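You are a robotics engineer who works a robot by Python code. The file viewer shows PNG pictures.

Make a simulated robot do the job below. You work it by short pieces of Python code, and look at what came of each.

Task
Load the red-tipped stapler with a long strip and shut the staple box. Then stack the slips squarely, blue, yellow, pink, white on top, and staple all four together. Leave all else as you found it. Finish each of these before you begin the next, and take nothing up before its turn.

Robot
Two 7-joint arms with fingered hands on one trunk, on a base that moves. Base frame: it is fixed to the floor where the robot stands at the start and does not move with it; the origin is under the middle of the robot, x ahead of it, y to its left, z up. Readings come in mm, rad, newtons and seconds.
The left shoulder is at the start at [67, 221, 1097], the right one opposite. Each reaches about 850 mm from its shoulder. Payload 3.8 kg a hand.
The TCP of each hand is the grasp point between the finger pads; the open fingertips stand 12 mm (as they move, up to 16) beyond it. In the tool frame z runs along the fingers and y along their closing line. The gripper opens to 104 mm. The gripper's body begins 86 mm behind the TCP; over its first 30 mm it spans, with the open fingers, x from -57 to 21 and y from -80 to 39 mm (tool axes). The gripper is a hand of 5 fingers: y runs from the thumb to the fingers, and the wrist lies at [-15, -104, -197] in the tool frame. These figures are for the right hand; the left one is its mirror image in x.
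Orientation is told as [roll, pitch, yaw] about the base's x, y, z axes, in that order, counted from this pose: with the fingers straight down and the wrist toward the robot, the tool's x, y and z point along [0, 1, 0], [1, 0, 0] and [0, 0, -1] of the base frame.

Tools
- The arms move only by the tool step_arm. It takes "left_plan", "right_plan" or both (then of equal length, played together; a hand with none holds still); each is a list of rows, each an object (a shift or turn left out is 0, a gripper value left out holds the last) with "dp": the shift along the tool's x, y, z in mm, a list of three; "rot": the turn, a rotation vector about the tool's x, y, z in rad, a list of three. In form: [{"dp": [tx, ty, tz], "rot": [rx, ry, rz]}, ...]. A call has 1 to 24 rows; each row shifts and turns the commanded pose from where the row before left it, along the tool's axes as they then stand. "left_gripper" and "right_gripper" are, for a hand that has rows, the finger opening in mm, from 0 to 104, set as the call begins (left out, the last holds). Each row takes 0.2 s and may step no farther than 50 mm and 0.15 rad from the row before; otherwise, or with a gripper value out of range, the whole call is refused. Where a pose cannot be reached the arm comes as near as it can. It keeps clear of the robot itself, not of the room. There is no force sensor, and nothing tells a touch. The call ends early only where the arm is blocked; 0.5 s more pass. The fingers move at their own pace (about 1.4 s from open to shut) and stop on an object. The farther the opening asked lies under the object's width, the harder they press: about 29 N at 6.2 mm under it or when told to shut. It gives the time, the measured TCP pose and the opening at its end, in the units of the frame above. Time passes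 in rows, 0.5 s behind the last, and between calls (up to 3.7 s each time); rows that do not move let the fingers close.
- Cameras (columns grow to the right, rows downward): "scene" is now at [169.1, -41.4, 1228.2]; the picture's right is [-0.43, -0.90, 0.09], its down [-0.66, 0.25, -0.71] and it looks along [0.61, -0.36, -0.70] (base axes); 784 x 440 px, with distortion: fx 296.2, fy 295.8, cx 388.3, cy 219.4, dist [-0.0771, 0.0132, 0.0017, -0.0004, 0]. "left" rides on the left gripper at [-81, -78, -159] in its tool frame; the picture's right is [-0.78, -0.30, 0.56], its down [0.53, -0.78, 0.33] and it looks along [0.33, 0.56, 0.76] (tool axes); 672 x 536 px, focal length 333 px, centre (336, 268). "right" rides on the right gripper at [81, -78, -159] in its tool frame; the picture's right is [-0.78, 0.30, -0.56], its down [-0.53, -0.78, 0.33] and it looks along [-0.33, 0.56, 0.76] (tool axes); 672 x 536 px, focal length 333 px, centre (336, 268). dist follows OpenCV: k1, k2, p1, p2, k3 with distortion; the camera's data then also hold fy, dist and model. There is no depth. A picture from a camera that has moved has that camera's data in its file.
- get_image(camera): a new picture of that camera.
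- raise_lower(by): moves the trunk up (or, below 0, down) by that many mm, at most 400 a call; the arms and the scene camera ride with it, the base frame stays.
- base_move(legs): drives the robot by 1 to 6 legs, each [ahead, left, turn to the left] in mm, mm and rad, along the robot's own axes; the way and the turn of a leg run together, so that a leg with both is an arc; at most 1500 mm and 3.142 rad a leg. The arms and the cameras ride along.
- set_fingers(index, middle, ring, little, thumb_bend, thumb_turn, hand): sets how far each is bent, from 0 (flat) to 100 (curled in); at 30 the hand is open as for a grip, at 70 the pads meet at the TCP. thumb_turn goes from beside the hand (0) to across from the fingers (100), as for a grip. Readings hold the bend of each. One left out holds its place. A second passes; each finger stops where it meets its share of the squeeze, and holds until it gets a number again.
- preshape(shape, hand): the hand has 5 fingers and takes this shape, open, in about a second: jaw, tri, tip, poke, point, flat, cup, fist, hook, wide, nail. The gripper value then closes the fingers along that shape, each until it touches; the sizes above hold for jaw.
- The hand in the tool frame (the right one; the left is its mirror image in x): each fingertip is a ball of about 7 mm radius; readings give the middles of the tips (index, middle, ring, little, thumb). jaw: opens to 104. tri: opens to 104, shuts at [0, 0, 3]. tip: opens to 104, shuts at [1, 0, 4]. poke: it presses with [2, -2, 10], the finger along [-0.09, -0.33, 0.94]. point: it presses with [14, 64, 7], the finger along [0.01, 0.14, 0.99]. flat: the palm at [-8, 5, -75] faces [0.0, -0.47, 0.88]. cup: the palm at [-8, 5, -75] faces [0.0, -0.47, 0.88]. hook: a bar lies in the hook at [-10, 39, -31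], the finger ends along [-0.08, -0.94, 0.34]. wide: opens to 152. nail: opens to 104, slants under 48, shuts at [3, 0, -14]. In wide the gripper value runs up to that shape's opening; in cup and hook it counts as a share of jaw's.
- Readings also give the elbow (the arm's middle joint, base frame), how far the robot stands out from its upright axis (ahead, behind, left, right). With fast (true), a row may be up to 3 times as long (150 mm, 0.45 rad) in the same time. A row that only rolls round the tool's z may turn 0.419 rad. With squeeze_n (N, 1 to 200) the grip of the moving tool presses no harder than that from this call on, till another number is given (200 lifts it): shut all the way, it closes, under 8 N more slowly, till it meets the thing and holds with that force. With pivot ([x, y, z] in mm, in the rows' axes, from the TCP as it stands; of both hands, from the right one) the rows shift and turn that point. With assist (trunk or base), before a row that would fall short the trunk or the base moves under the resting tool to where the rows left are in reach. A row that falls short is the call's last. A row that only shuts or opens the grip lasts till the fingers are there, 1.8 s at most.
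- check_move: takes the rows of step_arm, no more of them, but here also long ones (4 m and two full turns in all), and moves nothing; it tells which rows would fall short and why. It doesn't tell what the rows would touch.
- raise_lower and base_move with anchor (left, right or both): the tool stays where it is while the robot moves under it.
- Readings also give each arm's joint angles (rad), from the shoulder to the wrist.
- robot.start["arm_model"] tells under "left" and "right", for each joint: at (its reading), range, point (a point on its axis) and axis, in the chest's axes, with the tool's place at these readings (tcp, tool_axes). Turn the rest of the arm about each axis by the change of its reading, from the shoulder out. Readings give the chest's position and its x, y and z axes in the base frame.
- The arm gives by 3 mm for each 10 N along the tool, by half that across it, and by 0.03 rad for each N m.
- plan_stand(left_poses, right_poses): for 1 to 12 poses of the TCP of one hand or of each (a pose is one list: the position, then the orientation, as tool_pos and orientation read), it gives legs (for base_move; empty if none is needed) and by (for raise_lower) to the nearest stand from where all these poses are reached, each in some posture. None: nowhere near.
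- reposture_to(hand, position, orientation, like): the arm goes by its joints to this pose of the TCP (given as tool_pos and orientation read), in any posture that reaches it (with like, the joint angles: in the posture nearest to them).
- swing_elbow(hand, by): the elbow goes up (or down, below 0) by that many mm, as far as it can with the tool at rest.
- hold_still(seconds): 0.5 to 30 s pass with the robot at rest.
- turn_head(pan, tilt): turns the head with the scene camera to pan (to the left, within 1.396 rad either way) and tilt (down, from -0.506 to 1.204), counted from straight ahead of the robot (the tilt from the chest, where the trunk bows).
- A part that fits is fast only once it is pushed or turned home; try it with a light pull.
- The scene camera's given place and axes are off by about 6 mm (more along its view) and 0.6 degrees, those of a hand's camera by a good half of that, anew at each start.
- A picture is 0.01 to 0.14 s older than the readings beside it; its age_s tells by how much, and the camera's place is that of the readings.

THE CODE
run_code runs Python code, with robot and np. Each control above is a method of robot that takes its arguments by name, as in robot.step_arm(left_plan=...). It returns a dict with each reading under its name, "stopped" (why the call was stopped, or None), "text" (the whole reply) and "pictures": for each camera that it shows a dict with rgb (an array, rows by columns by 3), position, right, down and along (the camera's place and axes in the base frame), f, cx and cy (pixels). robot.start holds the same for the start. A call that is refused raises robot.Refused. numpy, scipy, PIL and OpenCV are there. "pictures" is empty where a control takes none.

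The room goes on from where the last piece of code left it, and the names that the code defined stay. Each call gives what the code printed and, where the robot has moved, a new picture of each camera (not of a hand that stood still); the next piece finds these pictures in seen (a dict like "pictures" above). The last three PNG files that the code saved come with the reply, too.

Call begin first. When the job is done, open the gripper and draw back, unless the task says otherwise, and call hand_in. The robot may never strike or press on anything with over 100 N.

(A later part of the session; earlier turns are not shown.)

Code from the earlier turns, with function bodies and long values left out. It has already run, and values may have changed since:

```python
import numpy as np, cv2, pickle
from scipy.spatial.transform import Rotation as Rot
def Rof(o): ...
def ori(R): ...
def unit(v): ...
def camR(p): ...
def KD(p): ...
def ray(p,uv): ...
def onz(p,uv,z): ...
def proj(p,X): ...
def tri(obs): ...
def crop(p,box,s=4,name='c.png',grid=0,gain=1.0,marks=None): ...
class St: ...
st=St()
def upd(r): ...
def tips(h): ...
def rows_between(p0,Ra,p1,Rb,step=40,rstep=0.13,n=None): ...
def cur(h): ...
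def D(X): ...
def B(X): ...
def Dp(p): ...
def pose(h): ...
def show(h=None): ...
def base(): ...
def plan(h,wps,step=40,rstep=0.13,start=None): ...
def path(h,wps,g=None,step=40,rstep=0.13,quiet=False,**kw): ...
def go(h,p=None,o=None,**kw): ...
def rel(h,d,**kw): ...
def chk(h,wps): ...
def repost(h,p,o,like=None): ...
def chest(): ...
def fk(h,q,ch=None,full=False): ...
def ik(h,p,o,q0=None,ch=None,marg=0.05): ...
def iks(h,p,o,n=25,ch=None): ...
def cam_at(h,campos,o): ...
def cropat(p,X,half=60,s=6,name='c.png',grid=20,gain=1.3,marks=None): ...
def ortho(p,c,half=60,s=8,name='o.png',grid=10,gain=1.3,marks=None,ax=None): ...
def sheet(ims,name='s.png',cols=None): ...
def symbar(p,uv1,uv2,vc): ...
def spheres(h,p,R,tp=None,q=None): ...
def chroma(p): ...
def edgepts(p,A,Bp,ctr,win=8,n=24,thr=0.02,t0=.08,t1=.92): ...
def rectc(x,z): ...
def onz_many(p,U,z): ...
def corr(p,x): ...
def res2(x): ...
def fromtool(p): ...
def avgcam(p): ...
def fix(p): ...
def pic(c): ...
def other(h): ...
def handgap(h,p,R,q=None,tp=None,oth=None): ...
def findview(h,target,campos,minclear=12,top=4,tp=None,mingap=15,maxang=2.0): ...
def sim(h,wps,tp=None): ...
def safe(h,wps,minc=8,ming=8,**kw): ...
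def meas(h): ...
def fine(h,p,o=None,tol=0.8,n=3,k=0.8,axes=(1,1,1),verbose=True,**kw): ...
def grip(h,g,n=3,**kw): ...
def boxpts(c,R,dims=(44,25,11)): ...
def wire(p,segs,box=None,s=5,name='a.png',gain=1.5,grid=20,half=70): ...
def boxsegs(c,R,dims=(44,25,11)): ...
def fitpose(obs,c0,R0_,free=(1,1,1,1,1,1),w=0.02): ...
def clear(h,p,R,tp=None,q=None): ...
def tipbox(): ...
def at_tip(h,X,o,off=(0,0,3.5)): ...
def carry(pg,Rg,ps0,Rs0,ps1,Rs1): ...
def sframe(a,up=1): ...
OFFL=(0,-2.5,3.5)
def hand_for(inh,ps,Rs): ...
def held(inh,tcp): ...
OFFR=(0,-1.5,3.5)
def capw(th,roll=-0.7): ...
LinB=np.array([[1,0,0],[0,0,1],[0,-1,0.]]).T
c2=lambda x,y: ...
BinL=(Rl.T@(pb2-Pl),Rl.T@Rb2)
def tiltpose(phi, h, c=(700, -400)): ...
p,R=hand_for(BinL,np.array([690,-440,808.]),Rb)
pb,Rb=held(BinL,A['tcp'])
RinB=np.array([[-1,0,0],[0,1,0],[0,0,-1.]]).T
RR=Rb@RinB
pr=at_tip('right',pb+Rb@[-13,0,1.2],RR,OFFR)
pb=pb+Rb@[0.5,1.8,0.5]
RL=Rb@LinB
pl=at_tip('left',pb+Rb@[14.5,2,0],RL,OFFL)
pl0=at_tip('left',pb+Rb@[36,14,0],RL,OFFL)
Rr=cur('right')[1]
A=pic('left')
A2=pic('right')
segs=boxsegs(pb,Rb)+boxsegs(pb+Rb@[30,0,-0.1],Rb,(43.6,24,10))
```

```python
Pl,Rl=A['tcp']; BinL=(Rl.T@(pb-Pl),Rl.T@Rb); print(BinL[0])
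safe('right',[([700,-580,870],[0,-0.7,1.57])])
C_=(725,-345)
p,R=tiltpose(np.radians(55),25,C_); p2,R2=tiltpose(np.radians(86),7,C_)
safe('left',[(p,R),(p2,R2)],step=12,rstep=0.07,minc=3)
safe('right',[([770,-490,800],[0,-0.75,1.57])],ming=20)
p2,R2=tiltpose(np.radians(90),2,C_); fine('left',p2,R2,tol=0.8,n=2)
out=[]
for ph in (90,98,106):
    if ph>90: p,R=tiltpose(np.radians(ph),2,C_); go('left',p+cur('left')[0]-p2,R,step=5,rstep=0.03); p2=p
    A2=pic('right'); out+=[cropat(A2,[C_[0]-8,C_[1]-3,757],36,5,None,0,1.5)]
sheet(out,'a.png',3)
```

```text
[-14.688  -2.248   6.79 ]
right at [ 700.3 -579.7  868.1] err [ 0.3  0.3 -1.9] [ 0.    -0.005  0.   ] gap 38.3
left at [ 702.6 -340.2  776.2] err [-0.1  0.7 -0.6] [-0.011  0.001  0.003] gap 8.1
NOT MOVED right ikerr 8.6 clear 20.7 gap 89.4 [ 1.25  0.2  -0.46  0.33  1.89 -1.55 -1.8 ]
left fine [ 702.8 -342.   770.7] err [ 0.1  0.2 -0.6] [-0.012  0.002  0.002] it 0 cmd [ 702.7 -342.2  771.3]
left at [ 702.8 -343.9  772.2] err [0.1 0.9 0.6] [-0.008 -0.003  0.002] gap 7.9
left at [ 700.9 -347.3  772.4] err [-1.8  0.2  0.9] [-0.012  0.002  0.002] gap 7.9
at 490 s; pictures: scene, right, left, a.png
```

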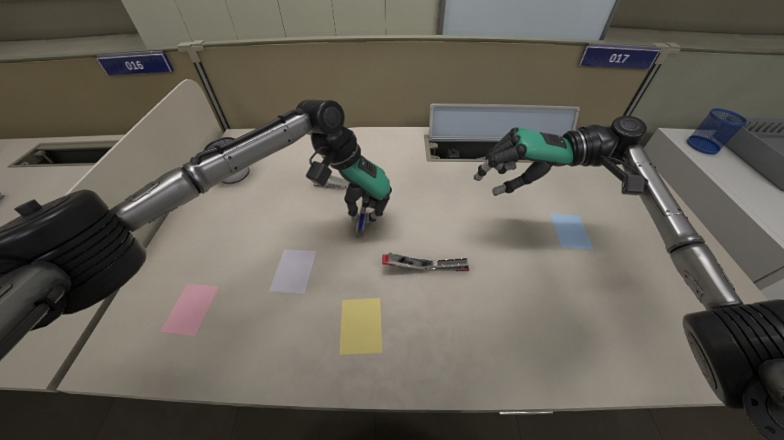

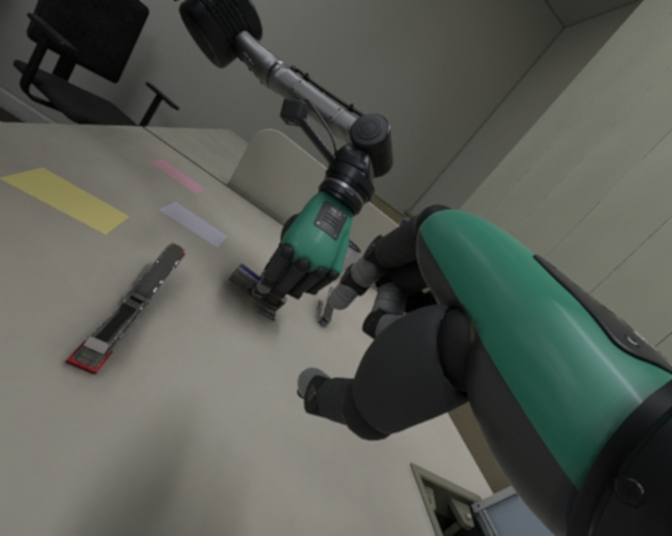

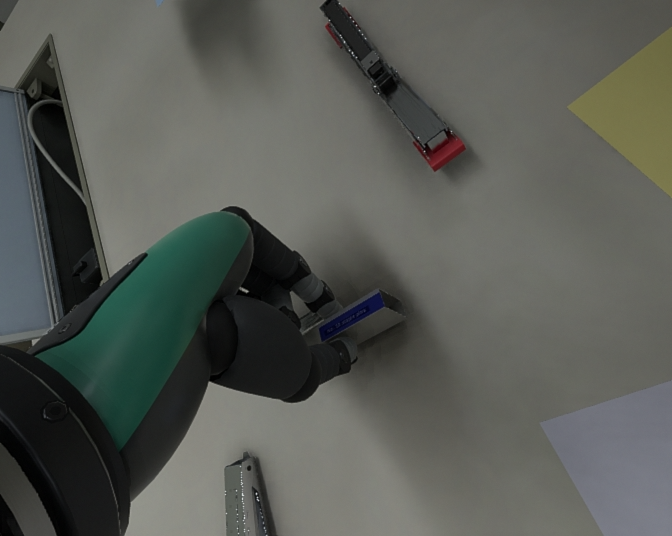

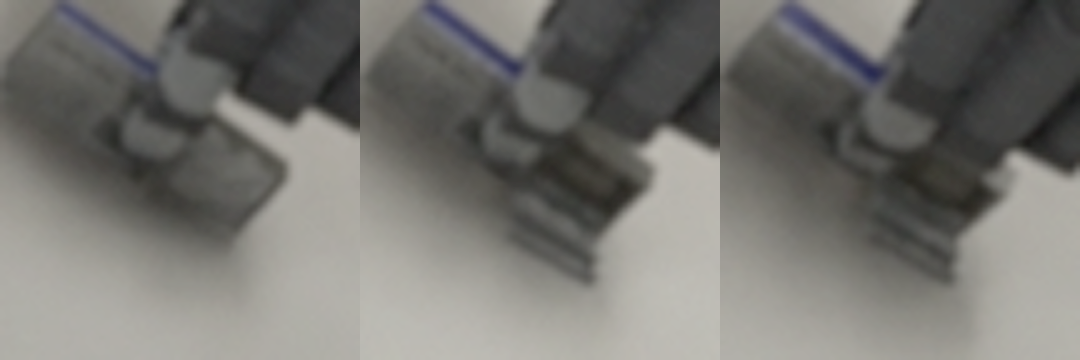

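```python
grip('right',5)
T=np.array([725,-352,754.])
for c in ([0,-130,55],[-30,-140,60],[20,-150,70]):
    vs=findview('right',T,T+c,minclear=15,top=2,mingap=15); print(*vs,sep='\n')
    if vs and safe('right',[(vs[0][1]+[0,-30,30],vs[0][2]),(vs[0][1],vs[0][2])],ming=12): break
A2=pic('right'); cropat(A2,T,60,7,'a.png',0,1.6)
```

```text
right gap 4.7 idx [0.6, 9.9, 3.8] thumb [-0.6, -10.7, 2.7] pos [ 700.3 -579.7  868. ]

(1.19, array([ 857.9, -388.5,  787.9]), array([-0.586, -0.619,  1.503]), (92, 120), 21, 42, array([ 1.02,  0.05, -0.41,  0.73,  1.69, -0.8 , -1.95]))
(1.22, array([ 851.9, -376.6,  812.6]), array([-0.803, -0.575,  1.702]), (92, 120), 32, 29, array([ 0.99,  0.05, -0.4 ,  0.83,  1.7 , -0.83, -2.11]))
right at [ 858.8 -391.8  789. ] err [ 0.9 -3.3  1.1] [-0.001  0.002  0.001] gap 4.7
at 496 s; pictures: scene, right, a.png
```

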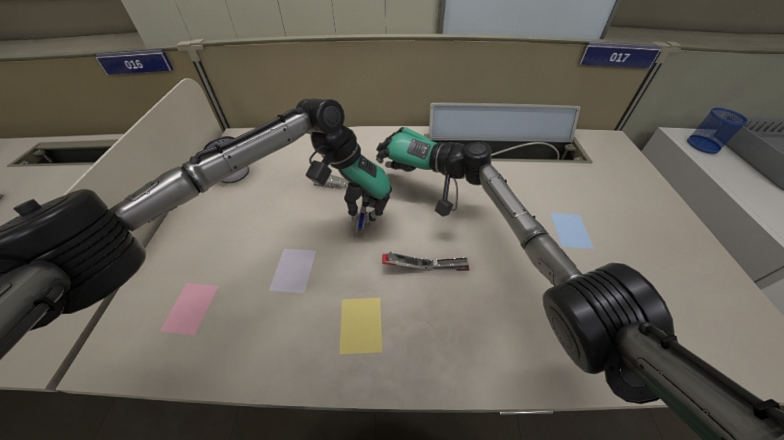

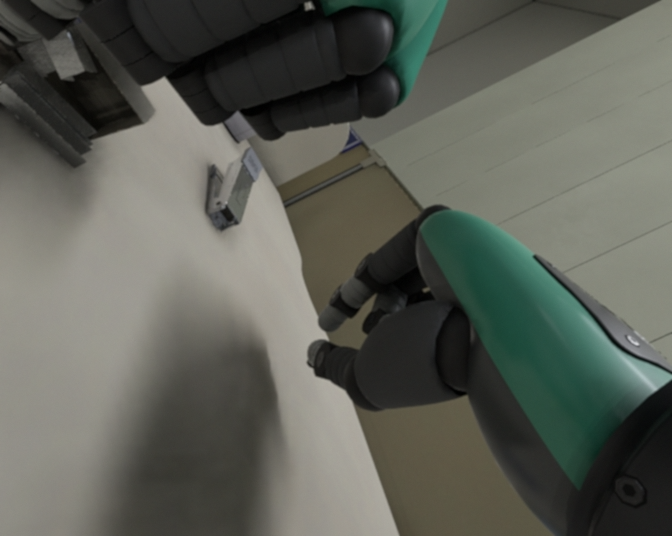

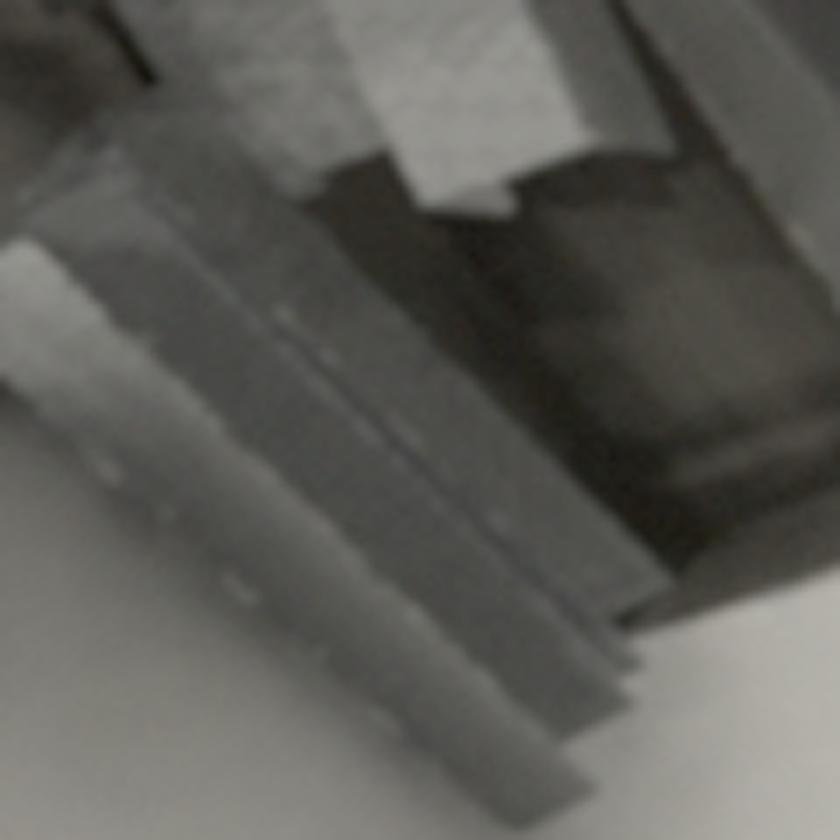

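```python
rel('left',[0,12,-0.5],step=2)
A2=pic('right'); o1=cropat(A2,T+[0,8,3],70,4,None,0,1.6)
dc=cur('left')[0]-p2
p,R=tiltpose(np.radians(85),4,(C_[0],C_[1]+16)); go('left',p,R,step=4,rstep=0.05)
A2=pic('right'); o2=cropat(A2,T+[0,8,3],70,4,None,0,1.6); sheet([o1,o2],'a.png')
```

```text
left at [ 703.  -335.   771.9] err [0.3 0.5 0.9] [-0.012  0.002  0.001] gap 8.0
left at [ 701.2 -325.   772.7] err [-1.4 -0.4 -1.2] [-0.008 -0.003  0.001] gap 8.1
at 501 s; pictures: scene, left, a.png
```

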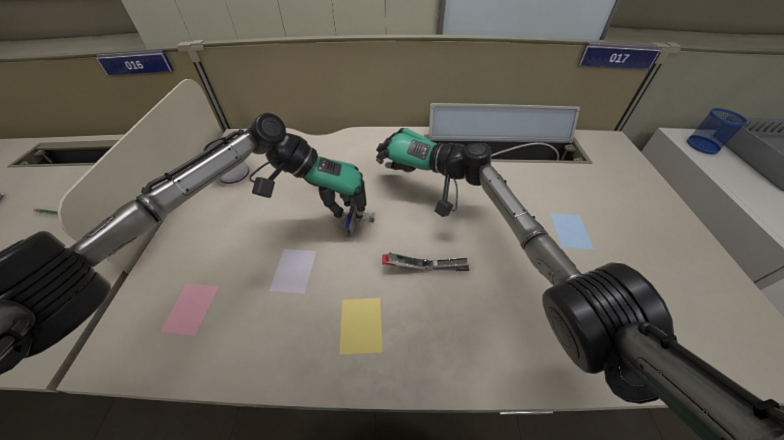

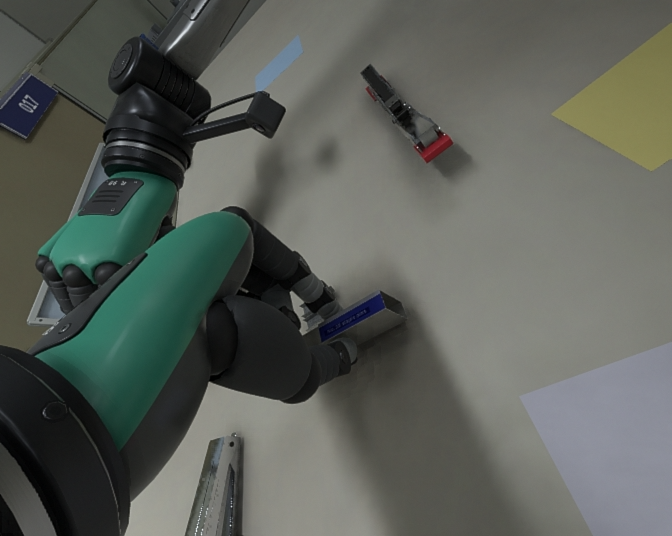

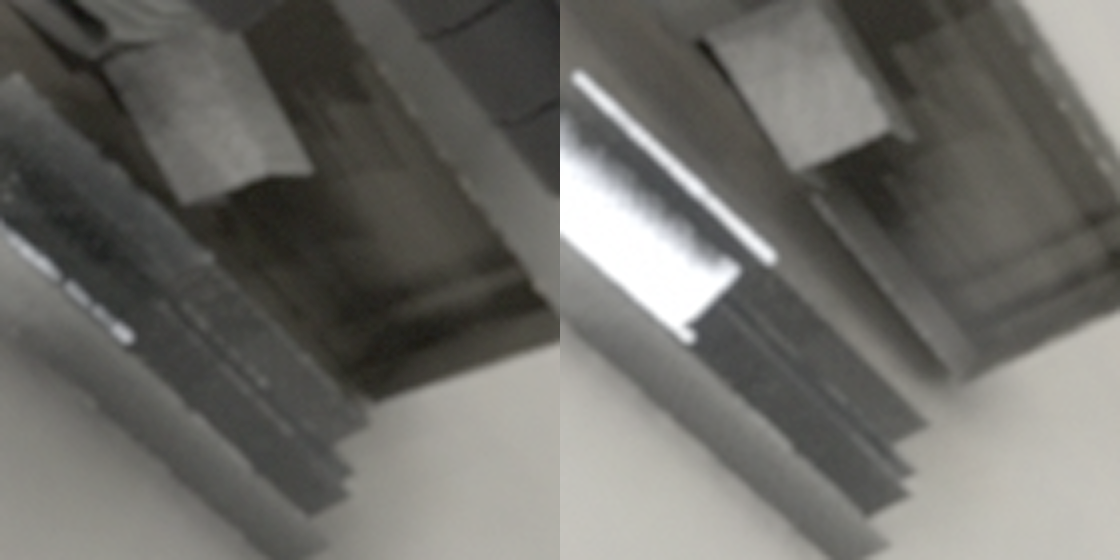

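```python
p,R=tiltpose(np.radians(65),8,(C_[0],C_[1]+22)); go('left',p,R,step=4,rstep=0.05)
p,R=tiltpose(np.radians(45),30,(C_[0],C_[1]+22)); go('left',p,R,step=6,rstep=0.05)
A2=pic('right'); A=pic('left'); pb,Rb=held(BinL,A['tcp'])
sheet([cropat(A2,pb+Rb@[32,0,0],60,5,None,0,1.6),cropat(A2,T,60,5,None,0,1.6)],'a.png')
```

```text
left at [ 701.5 -314.   780. ] err [-1.2 -1.5  1.2] [-0.005 -0.001 -0.001] gap 8.1
left at [ 702.6 -307.1  800.4] err [-0.1  0.6  1.3] [-0.008 -0.002  0.003] gap 8.1
at 505 s; pictures: scene, left, a.png
```

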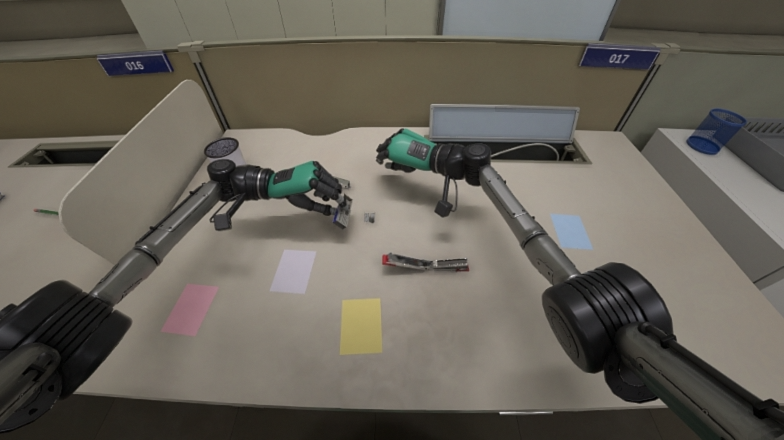

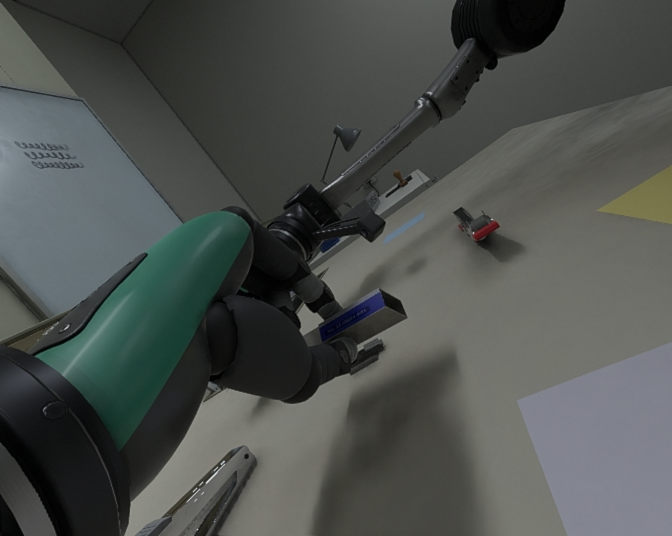

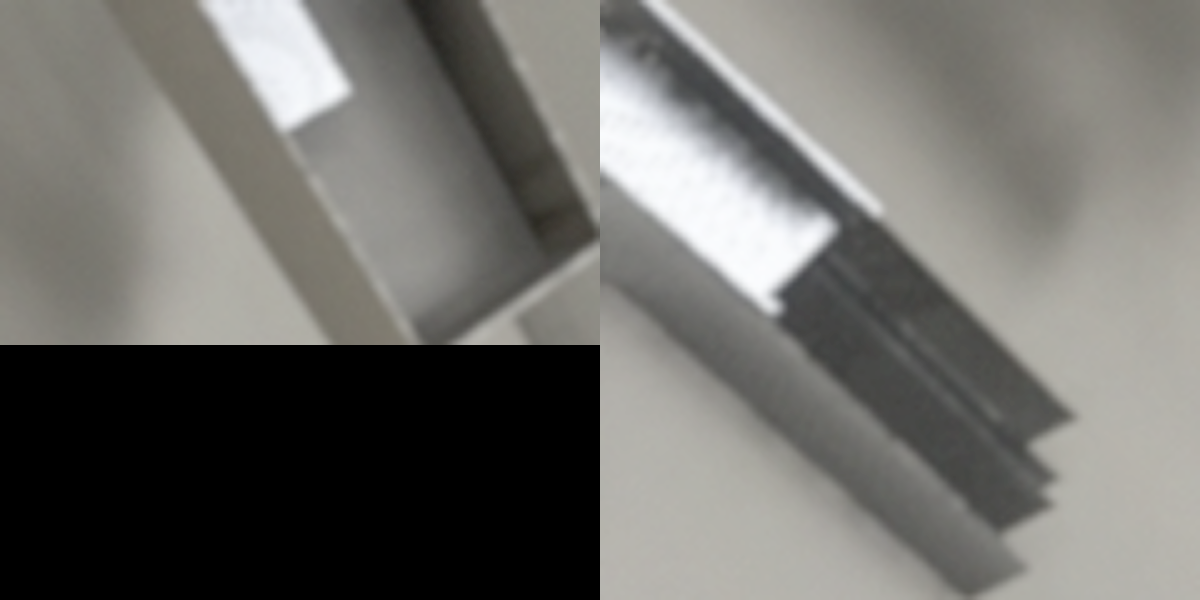

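```python
safe('right',[([820,-480,840],[-0.4,-0.62,1.44]),([690,-540,880],[0,-0.7,1.57])],ming=15); grip('right',38)
Rb=Rot.from_euler('x',0.72).as_matrix(); p,R=hand_for(BinL,np.array([690,-440,808.]),Rb)
safe('left',[(p,R)],step=15,rstep=0.08)
A=pic('left'); pb,Rb=held(BinL,A['tcp'])
RR=Rb@RinB; pr=at_tip('right',pb+Rb@[-13,0,2.3],RR,OFFR)
safe('right',[(pr-RR[:,2]*70,RR),(pr-RR[:,2]*30,RR)],ming=3); fine('right',pr-RR[:,2]*20,RR,tol=1,n=2); A2=pic('right')
segs=boxsegs(pb,Rb)
sheet([wire(A,segs,s=4.5,name=None,gain=1.7),wire(A2,segs,s=4.5,name=None)],'a.png')
```

```text
right at [ 690.6 -542.4  880.2] err [ 0.6 -2.4  0.2] [-0.003 -0.005 -0.002] gap 4.7
right gap 35.0 idx [-0.5, 25.8, 3.1] thumb [-0.3, -27.5, 2.5] pos [ 691.  -542.3  879.7]
left at [ 702.6 -436.   815.2] err [-2.1  0.3  1. ] [-0.007  0.002 -0.001] gap 8.1
right at [ 676.2 -463.7  837.8] err [ 1.7 -2.2  0.6] [-0.003 -0.004 -0.002] gap 35.2
right at [ 676.7 -454.6  831.9] err [ 2.  -1.5  2.3] [-0.003 -0.007 -0.002] gap 35.2
right fine [ 676.7 -454.3  831. ] err [2.1 0.6 1.4] [-0.001 -0.006 -0.001] it 2 cmd [ 674.6 -453.1  829.6]
at 514 s; pictures: scene, right, left, a.png
```

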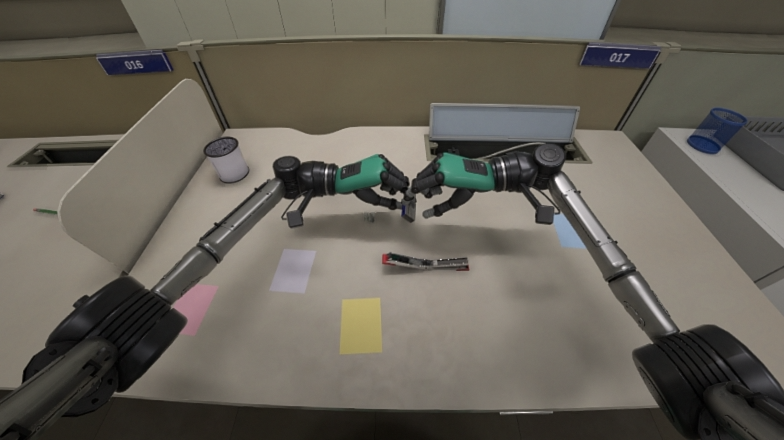

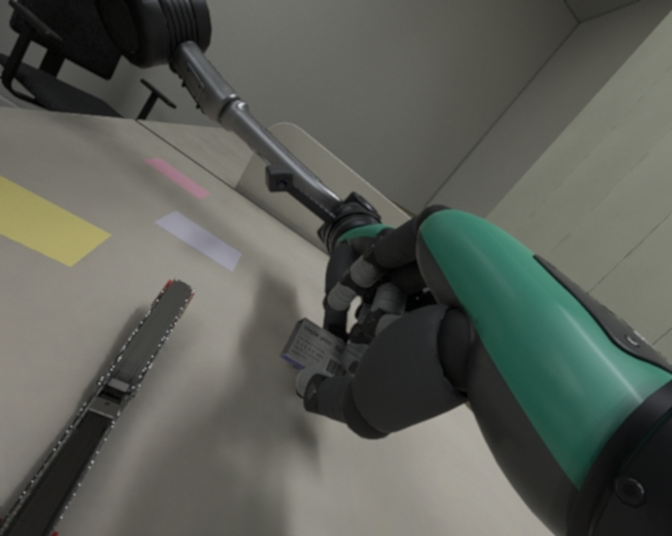

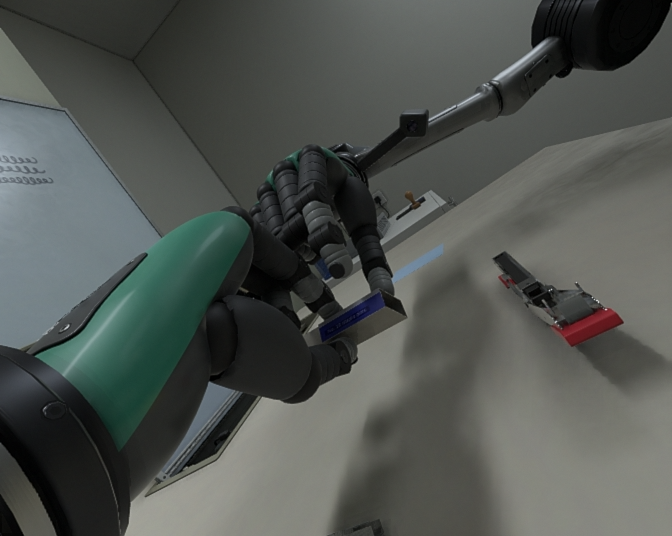

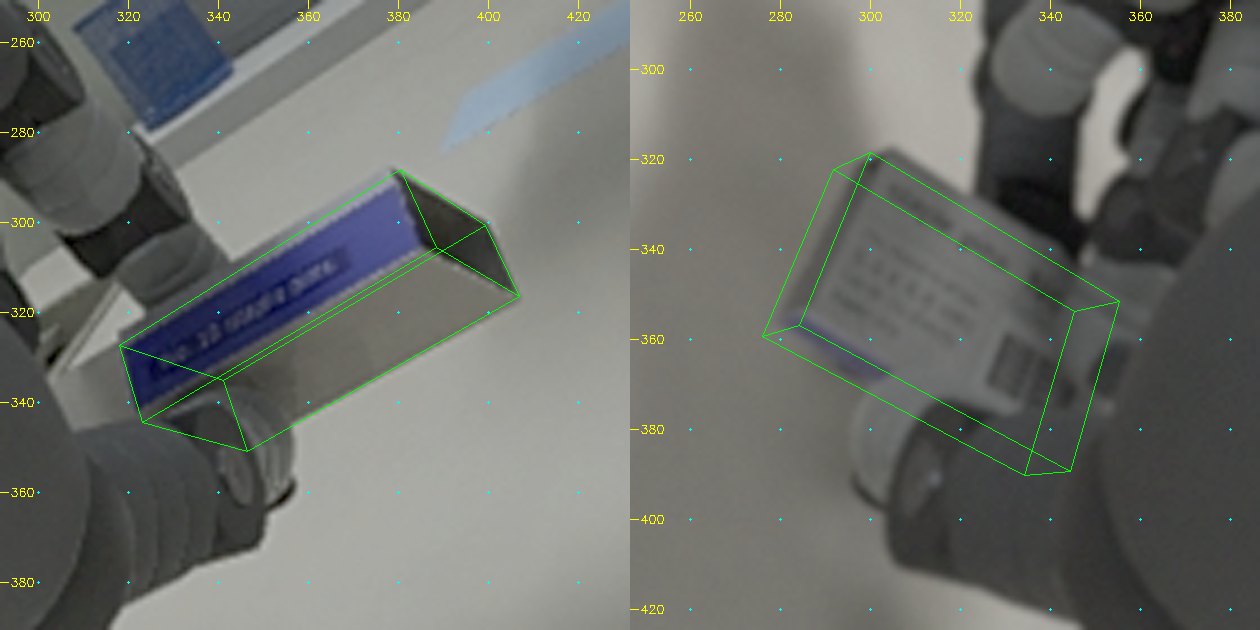

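```python
pb=pb+Rb@[0.5,1.5,1.0]; pr=at_tip('right',pb+Rb@[-13,0,2.0],RR,OFFR)
P=meas('right')[0]; rel('right',pr-P,step=5); print(Rb.T@(meas('right')[0]-pr))
grip('right',0,8,squeeze_n=7); grip('left',27)
Rl=cur('left')[1]; rel('left',-Rl[:,2]*25,step=5); rel('left',-Rl[:,2]*40,step=12)
A=pic('left'); A2=pic('right'); segs=boxsegs(pb,Rb)+boxsegs(pb+Rb@[30,0,-0.1],Rb,(43.6,24,10))
sheet([wire(A,segs,s=4.5,name=None,gain=1.7),wire(A2,segs,s=4.5,name=None)],'a.png'); P,R=A2['tcp']; print(R.T@(pb-P))
```

```text
right at [ 674.8 -441.   815.6] err [ 1.8 -1.1  1.1] [ 0.    -0.006 -0.003] gap 35.2
[-0.832  0.122 -0.814]
right gap 20.9 idx [0.5, 16.5, 4.8] thumb [-0.1, -18.6, 2.8] pos [ 675.  -440.9  815.5]
left gap 27.3 idx [0.1, 21.4, 3.9] thumb [-0.1, -21.3, 3.1] pos [ 703.8 -435.3  812.4]
left at [ 703.7 -415.9  832.5] err [-1.   1.5  2. ] [-0.006  0.004 -0.005] gap 26.4
left at [ 702.6 -387.3  858.4] err [-2.1 -0.2  1.8] [-0.006  0.003 -0.004] gap 26.4
[-13.969  -1.444   3.999]
at 525 s; pictures: scene, right, left, a.png
```

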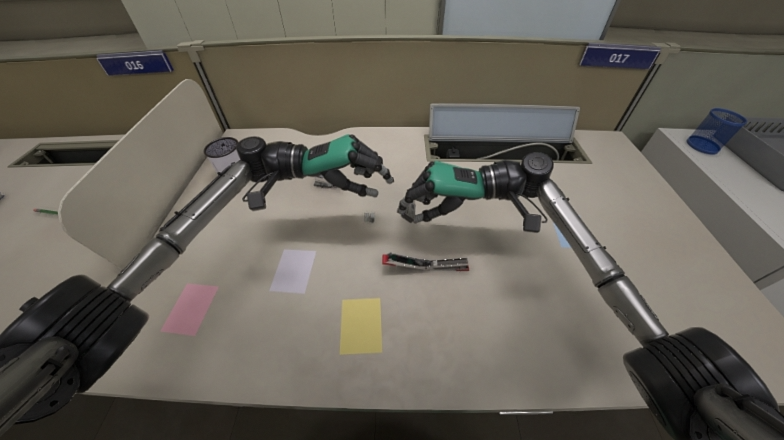

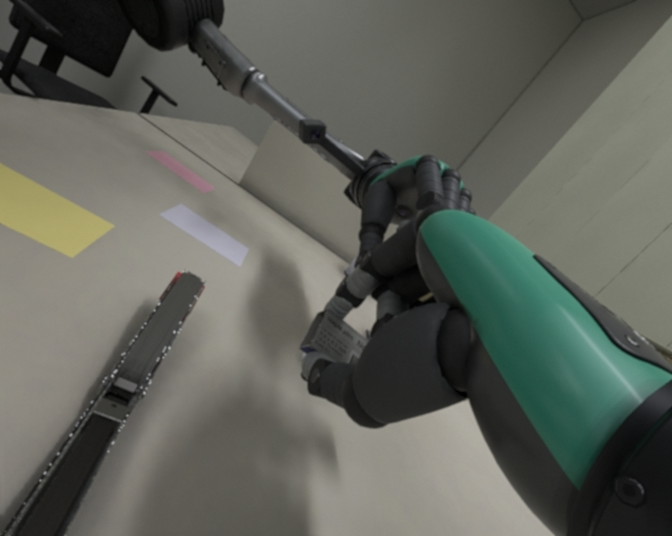

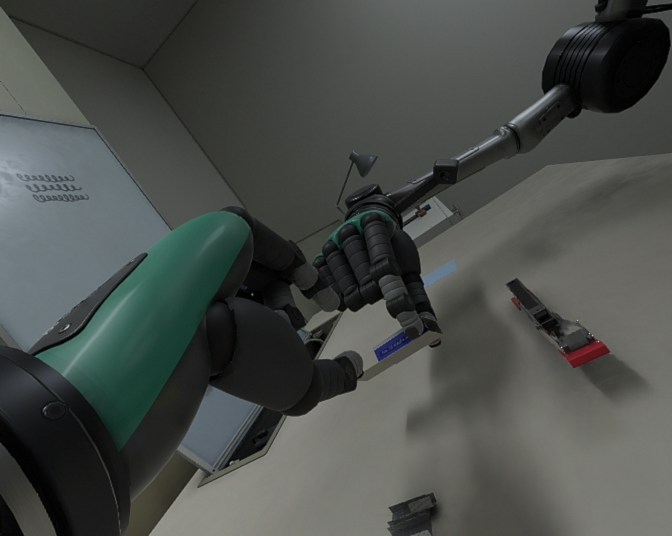

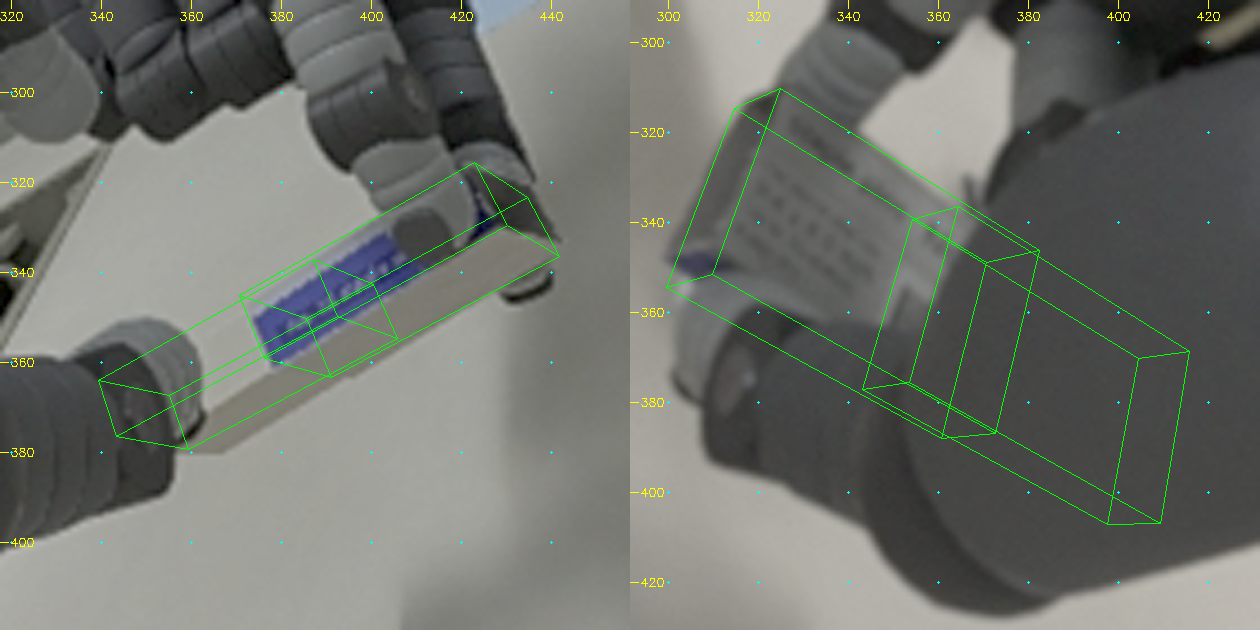

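```python
safe('left',[([680,-320,860],[0,-0.4,-0.8])])
safe('right',[([700,-470,812],[0,-0.1,1.4]),([745,-516,790],[-0.04,0,0])],step=15,rstep=0.08)
go('right',[745,-516,769],step=7); rel('right',[0,0,-7],step=2); print(meas('right')[0])
grip('right',38); rel('right',[0,0,25],step=8); safe('right',[([700,-700,860],[0.3,0,0.2])])
grip('left',8)
safe('left',[([790,-470,790],[0.2,0,0])]); A=pic('left'); o1=ortho(A,[745,-555,755.5],(40,20),12,None,5,1.4)
safe('left',[([780,-300,790],[0.0,0,0])],minc=20); A2=pic('left'); o2=ortho(A2,[725,-352,752],(40,22),12,None,5,1.4); sheet([o1,o2],'a.png',1)
```

```text
left at [ 679.  -320.3  861. ] err [-1.  -0.3  1. ] [-0.013  0.    -0.003] gap 26.4
right at [ 748.5 -517.8  791.2] err [ 3.5 -1.8  1.2] [-0.003 -0.004 -0.001] gap 19.1
right at [ 746.6 -516.1  770.5] err [ 1.6 -0.1  1.5] [-0.003 -0.004  0.001] gap 19.7
right at [ 747.2 -516.1  763.7] err [ 2.2 -0.1  1.7] [-0.003 -0.004  0.001] gap 20.3
[ 746.499 -516.352  763.45 ]
right gap 37.6 idx [-0.9, 25.6, 4.4] thumb [0.2, -26.3, 2.8] pos [ 746.8 -515.8  764. ]
right at [ 745.  -516.   787.5] err [-0.   0.   0.5] [-0.003 -0.004  0.001] gap 37.6
right at [ 697.8 -701.   861.6] err [-2.2 -1.   1.6] [ 0.001 -0.005 -0.004] gap 37.6
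left gap 8.2 idx [-1.1, 11.1, 4.9] thumb [0.1, -11.7, 2.5] pos [ 678.6 -319.1  860.6]
left at [ 787.8 -469.4  791.9] err [-2.2  0.6  1.9] [-0.011  0.005  0.001] gap 8.1
left at [ 780.6 -301.2  791.6] err [ 0.6 -1.2  1.6] [-0.007 -0.003 -0.001] gap 8.1
at 547 s; pictures: scene, right, left, a.png
```

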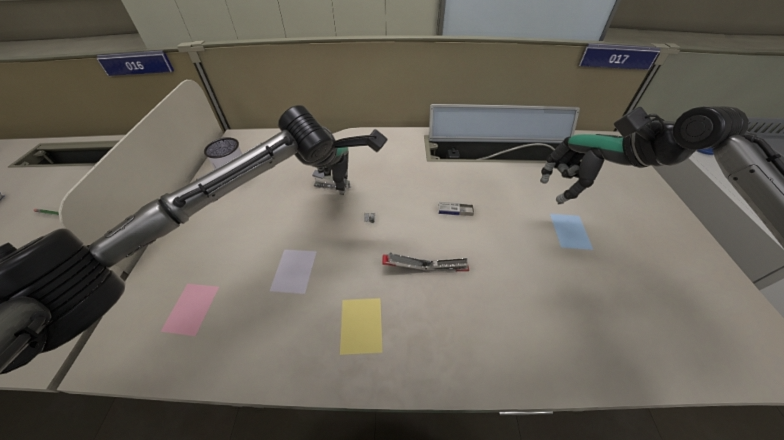

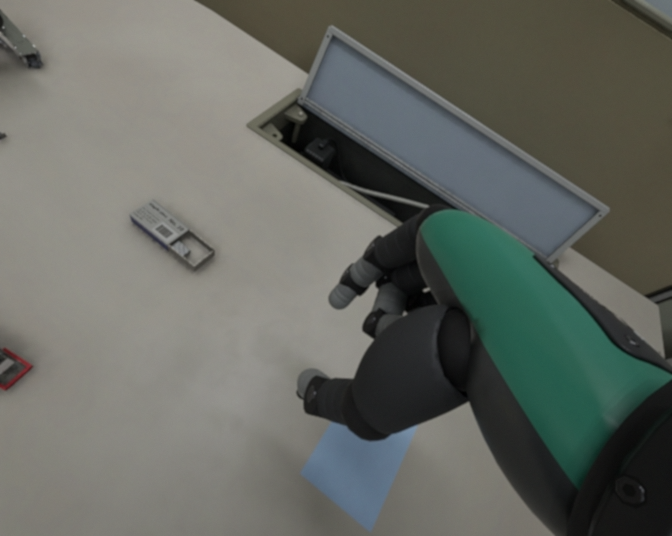

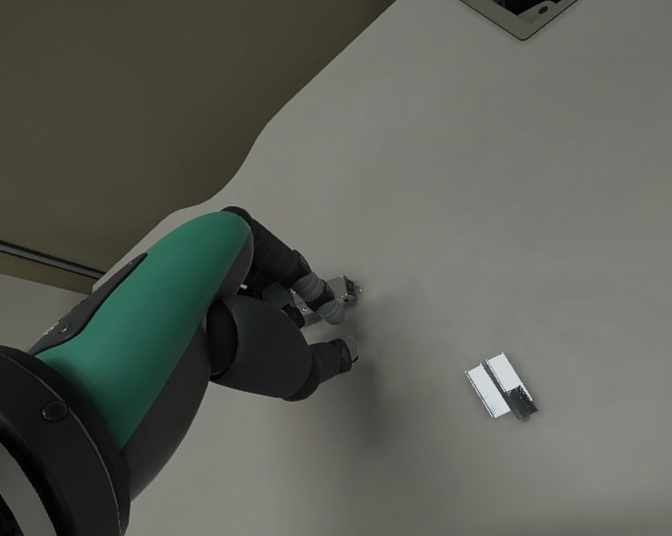

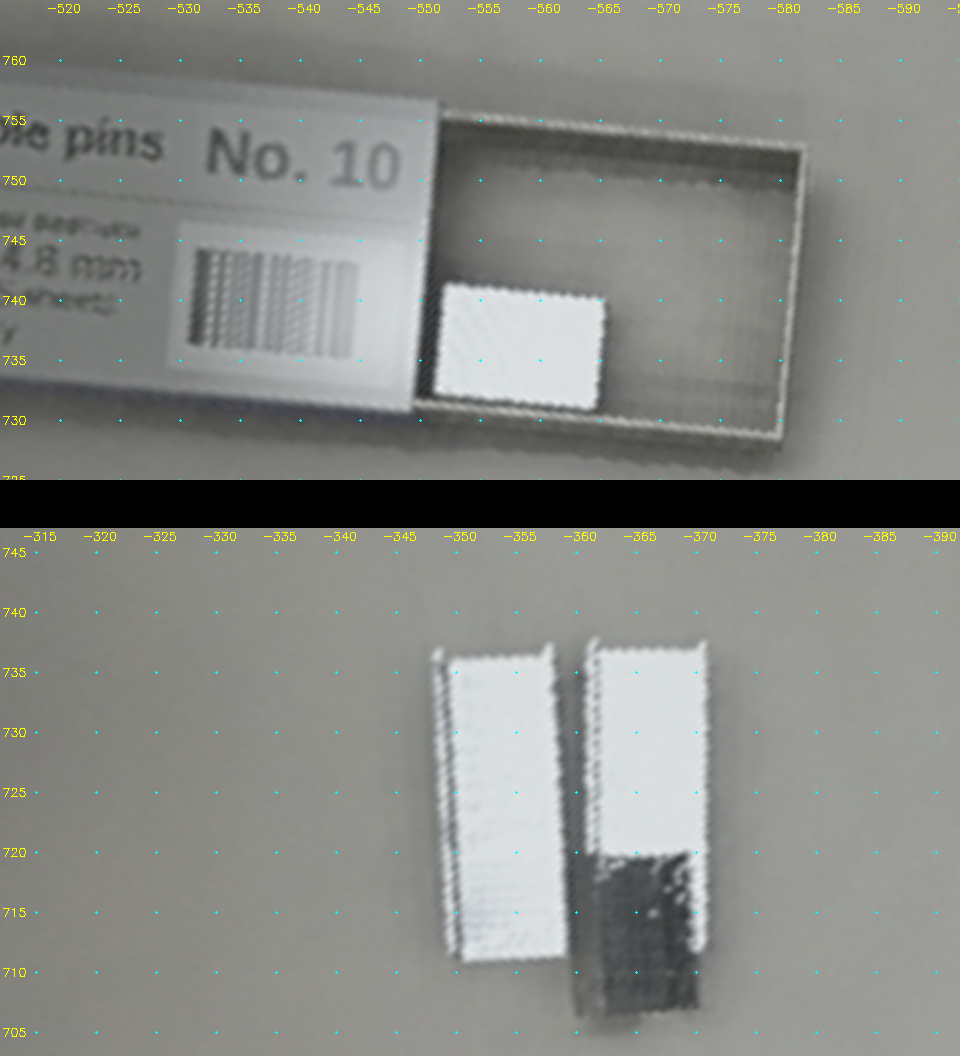

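```python
T=np.array([720,-362,753.]); out=[]; HV=[A2]
safe('left',[([750,-330,820],[0,0,0])],minc=20)
for c in ([-95,-30,75],[-20,-90,95]):
    vs=findview('left',T,T+c,minclear=22,top=3); print(*vs,sep='\n')
    for v in vs:
        S_=spheres('left',v[1],Rof(v[2])); dg=(np.linalg.norm(S_[:,None,:3]-np.array([[855,-205,775],[850,-245,765],[845,-285,760]]),axis=2)-S_[:,3:]).min()
        if dg>30 and safe('left',[(v[1]+[0,0,25],v[2]),(v[1],v[2])],minc=18):
            A=pic('left'); HV.append(A); out.append(cropat(A,T,65,5,None,20,1.5)); break
sheet(out,'a.png')
```

```text
left at [ 749.1 -329.4  821.2] err [-0.9  0.6  1.2] [-0.012 -0.003  0.001] gap 8.1
(0.79, array([ 758.6, -253.2,  799.3]), array([ 0.946,  0.019, -0.353]), (480, 130), 36, 260, array([ 1.42,  0.48, -1.62,  1.58,  0.18, -1.51,  0.59]))
(0.87, array([ 723.9, -227.5,  795.1]), array([ 0.749, -0.328, -0.032]), (580, 120), 31, 277, array([ 1.3 ,  0.57, -1.57,  1.73, -0.03, -1.7 ,  1.05]))
(0.88, array([ 742.1, -237. ,  814.4]), array([ 0.902, -0.263, -0.197]), (580, 120), 46, 272, array([ 1.37,  0.54, -1.62,  1.7 , -0.02, -1.65,  0.88]))
left at [ 756.9 -253.   799.7] err [-1.7  0.2  0.4] [-0.004 -0.004  0.002] gap 8.1
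(0.5, array([ 802.8, -292.8,  803.3]), array([ 0.75 , -0.197, -0.088]), (590, 440), 40, 204, array([ 1.38,  0.25, -1.49,  1.26,  0.11, -1.52,  0.84]))
(0.55, array([ 817.9, -307.1,  792.9]), array([ 0.758, -0.058, -0.233]), (590, 440), 30, 204, array([ 1.41,  0.21, -1.49,  1.16,  0.23, -1.38,  0.65]))
(0.6, array([ 784.6, -280.5,  811.1]), array([ 0.72 , -0.333,  0.064]), (590, 440), 47, 204, array([ 1.35,  0.27, -1.49,  1.33,  0.01, -1.66,  1.01]))
left at [ 802.  -293.7  802.2] err [-0.8 -0.9 -1.1] [-0.01  -0.002  0.005] gap 8.1
at 551 s; pictures: scene, left, a.png
```

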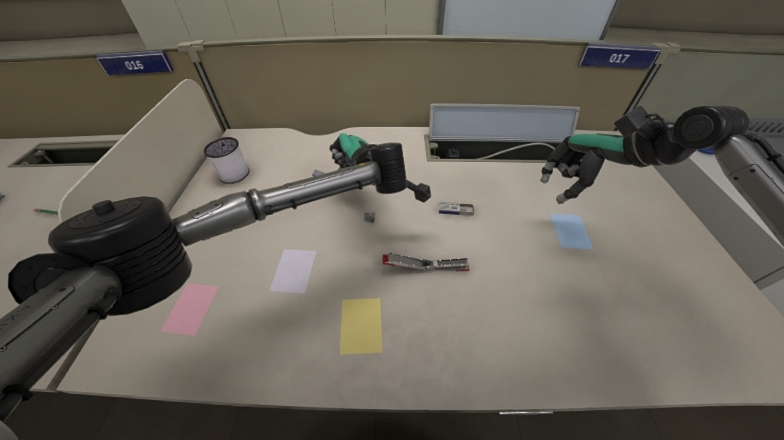

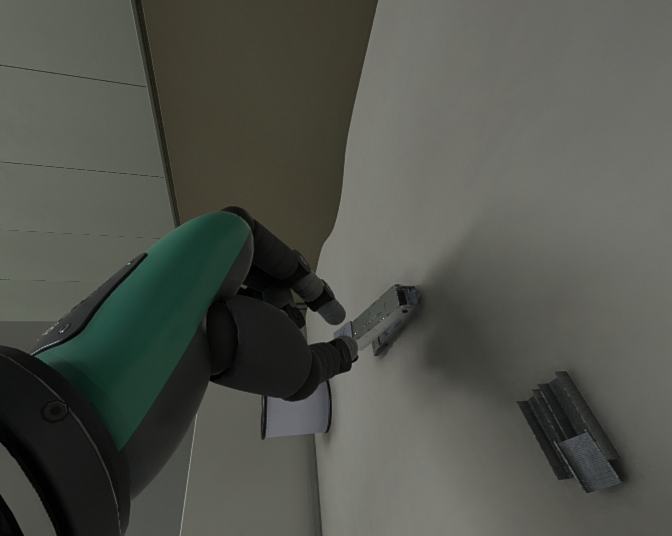

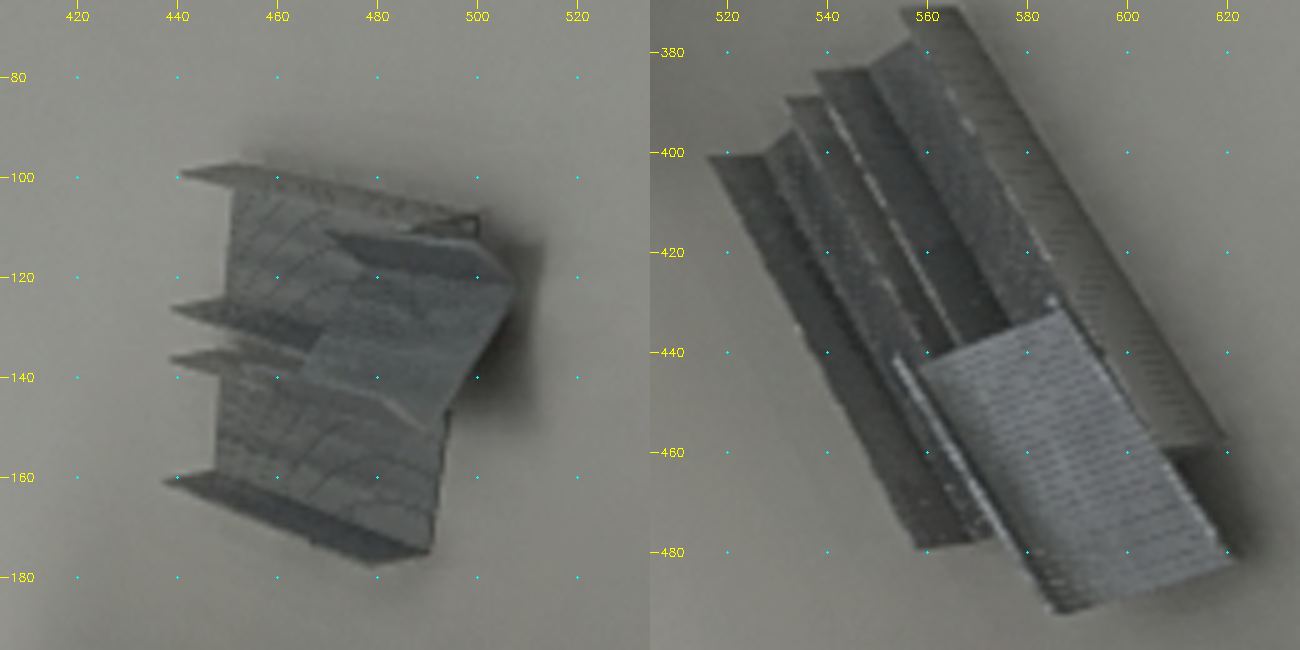

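```python
safe('left',[([770,-320,830],[0.3,-0.2,-0.3]),([725,-350,810],[0,-0.4,-1.0])],minc=15)
upd(robot.preshape(shape='poke',hand='left')); upd(robot.hold_still(seconds=0.5)); ft=np.array(st.r['left_fingertips'][0]); print(st.r['left_fingertips'])
oP=[0,-0.4,-1.0]
def poke_to(h,X,o,**kw): return go(h,at_tip(h,X,o,st.r[h+'_fingertips'][0]),o,**kw)
def tipm(h,i=0):
    A=pic(h); P,R=A['tcp']; return P+R@A['ft'][h][i]
fine('left',at_tip('left',[727,-352.8,770],oP,ft),oP,tol=0.7,n=3)
A=pic('left'); print(tipm('left')); ortho(A,[722,-358,754],30,10,'a.png',5,1.5,marks=[[*tipm('left')[:2],754]])
```

```text
left at [ 723.4 -349.3  810.9] err [-1.6  0.7  0.9] [-0.007  0.002  0.004] gap 8.1
[[-1.4, -0.5, 3.2], [8.2, -4.2, -46.7], [25.7, -7.1, -54.9], [38.0, -7.8, -61.7], [-5.3, -2.3, -41.6]]
left at [ 726.8 -351.4  773. ] err [-2.9 -1.   0.1] [-0.007  0.002  0.004] gap 0.0
left fine [ 728.2 -349.6  772.5] err [ 0.5  1.8 -0.7] [-0.006  0.002  0.003] it 3 cmd [ 730.  -349.6  773.5]
[ 726.753 -351.446  769.979]
at 559 s; pictures: scene, left, a.png
```

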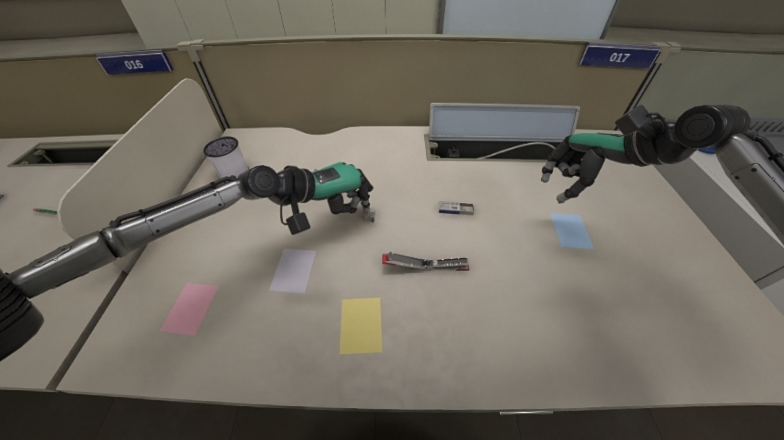

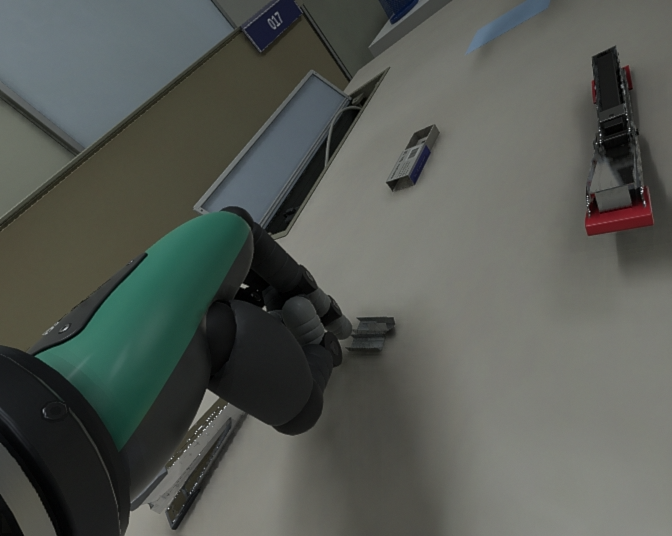

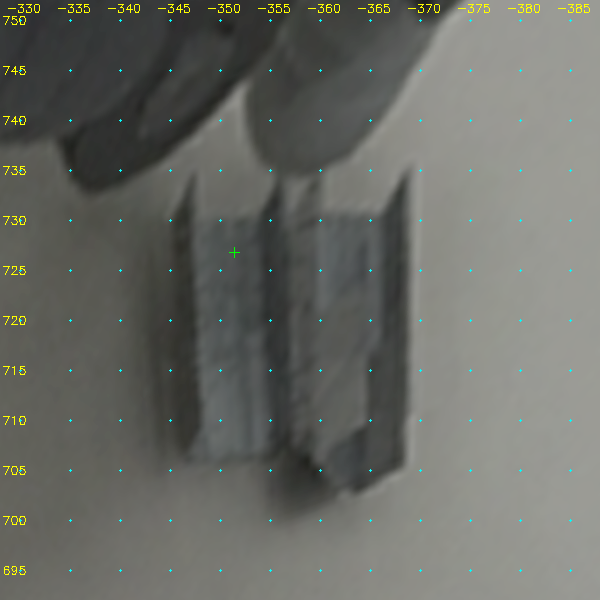

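```python
rel('left',[-2,-0.5,-7],step=3); print(tipm('left')); rel('left',[0,0,-3.5],step=1.5); print(tipm('left'),st.r['left_fingertips'][0])
rel('left',[0,12,0],step=2); A=pic('left'); o1=cropat(A,[722,-350,754],50,5,None,0,1.5); print(tipm('left'))
rel('left',[0,33,0],step=4); A=pic('left'); o2=cropat(A,[722,-330,754],62,4,None,0,1.5); print(tipm('left')); sheet([o1,o2],'a.png')
```

```text
left at [ 727.6 -350.2  767.5] err [-0.4 -0.1  1. ] [-0.006  0.002  0.003] gap 0.0
[ 725.35  -352.298  764.806]
left at [ 727.2 -350.5  764.1] err [-0.8 -0.4  1.1] [-0.006  0.002  0.003] gap 0.0
[ 725.801 -352.042  761.261] [-2.2, -0.3, 2.6]
left at [ 727.5 -337.2  763. ] err [-0.6  0.9 -0. ] [-0.006  0.002  0.003] gap 0.0
[ 726.116 -340.1    760.378]
left at [ 725.3 -305.   763.5] err [-2.8  0.   0.5] [-0.006  0.002  0.003] gap 0.0
[ 722.206 -305.625  761.178]
at 565 s; pictures: scene, left, a.png
```

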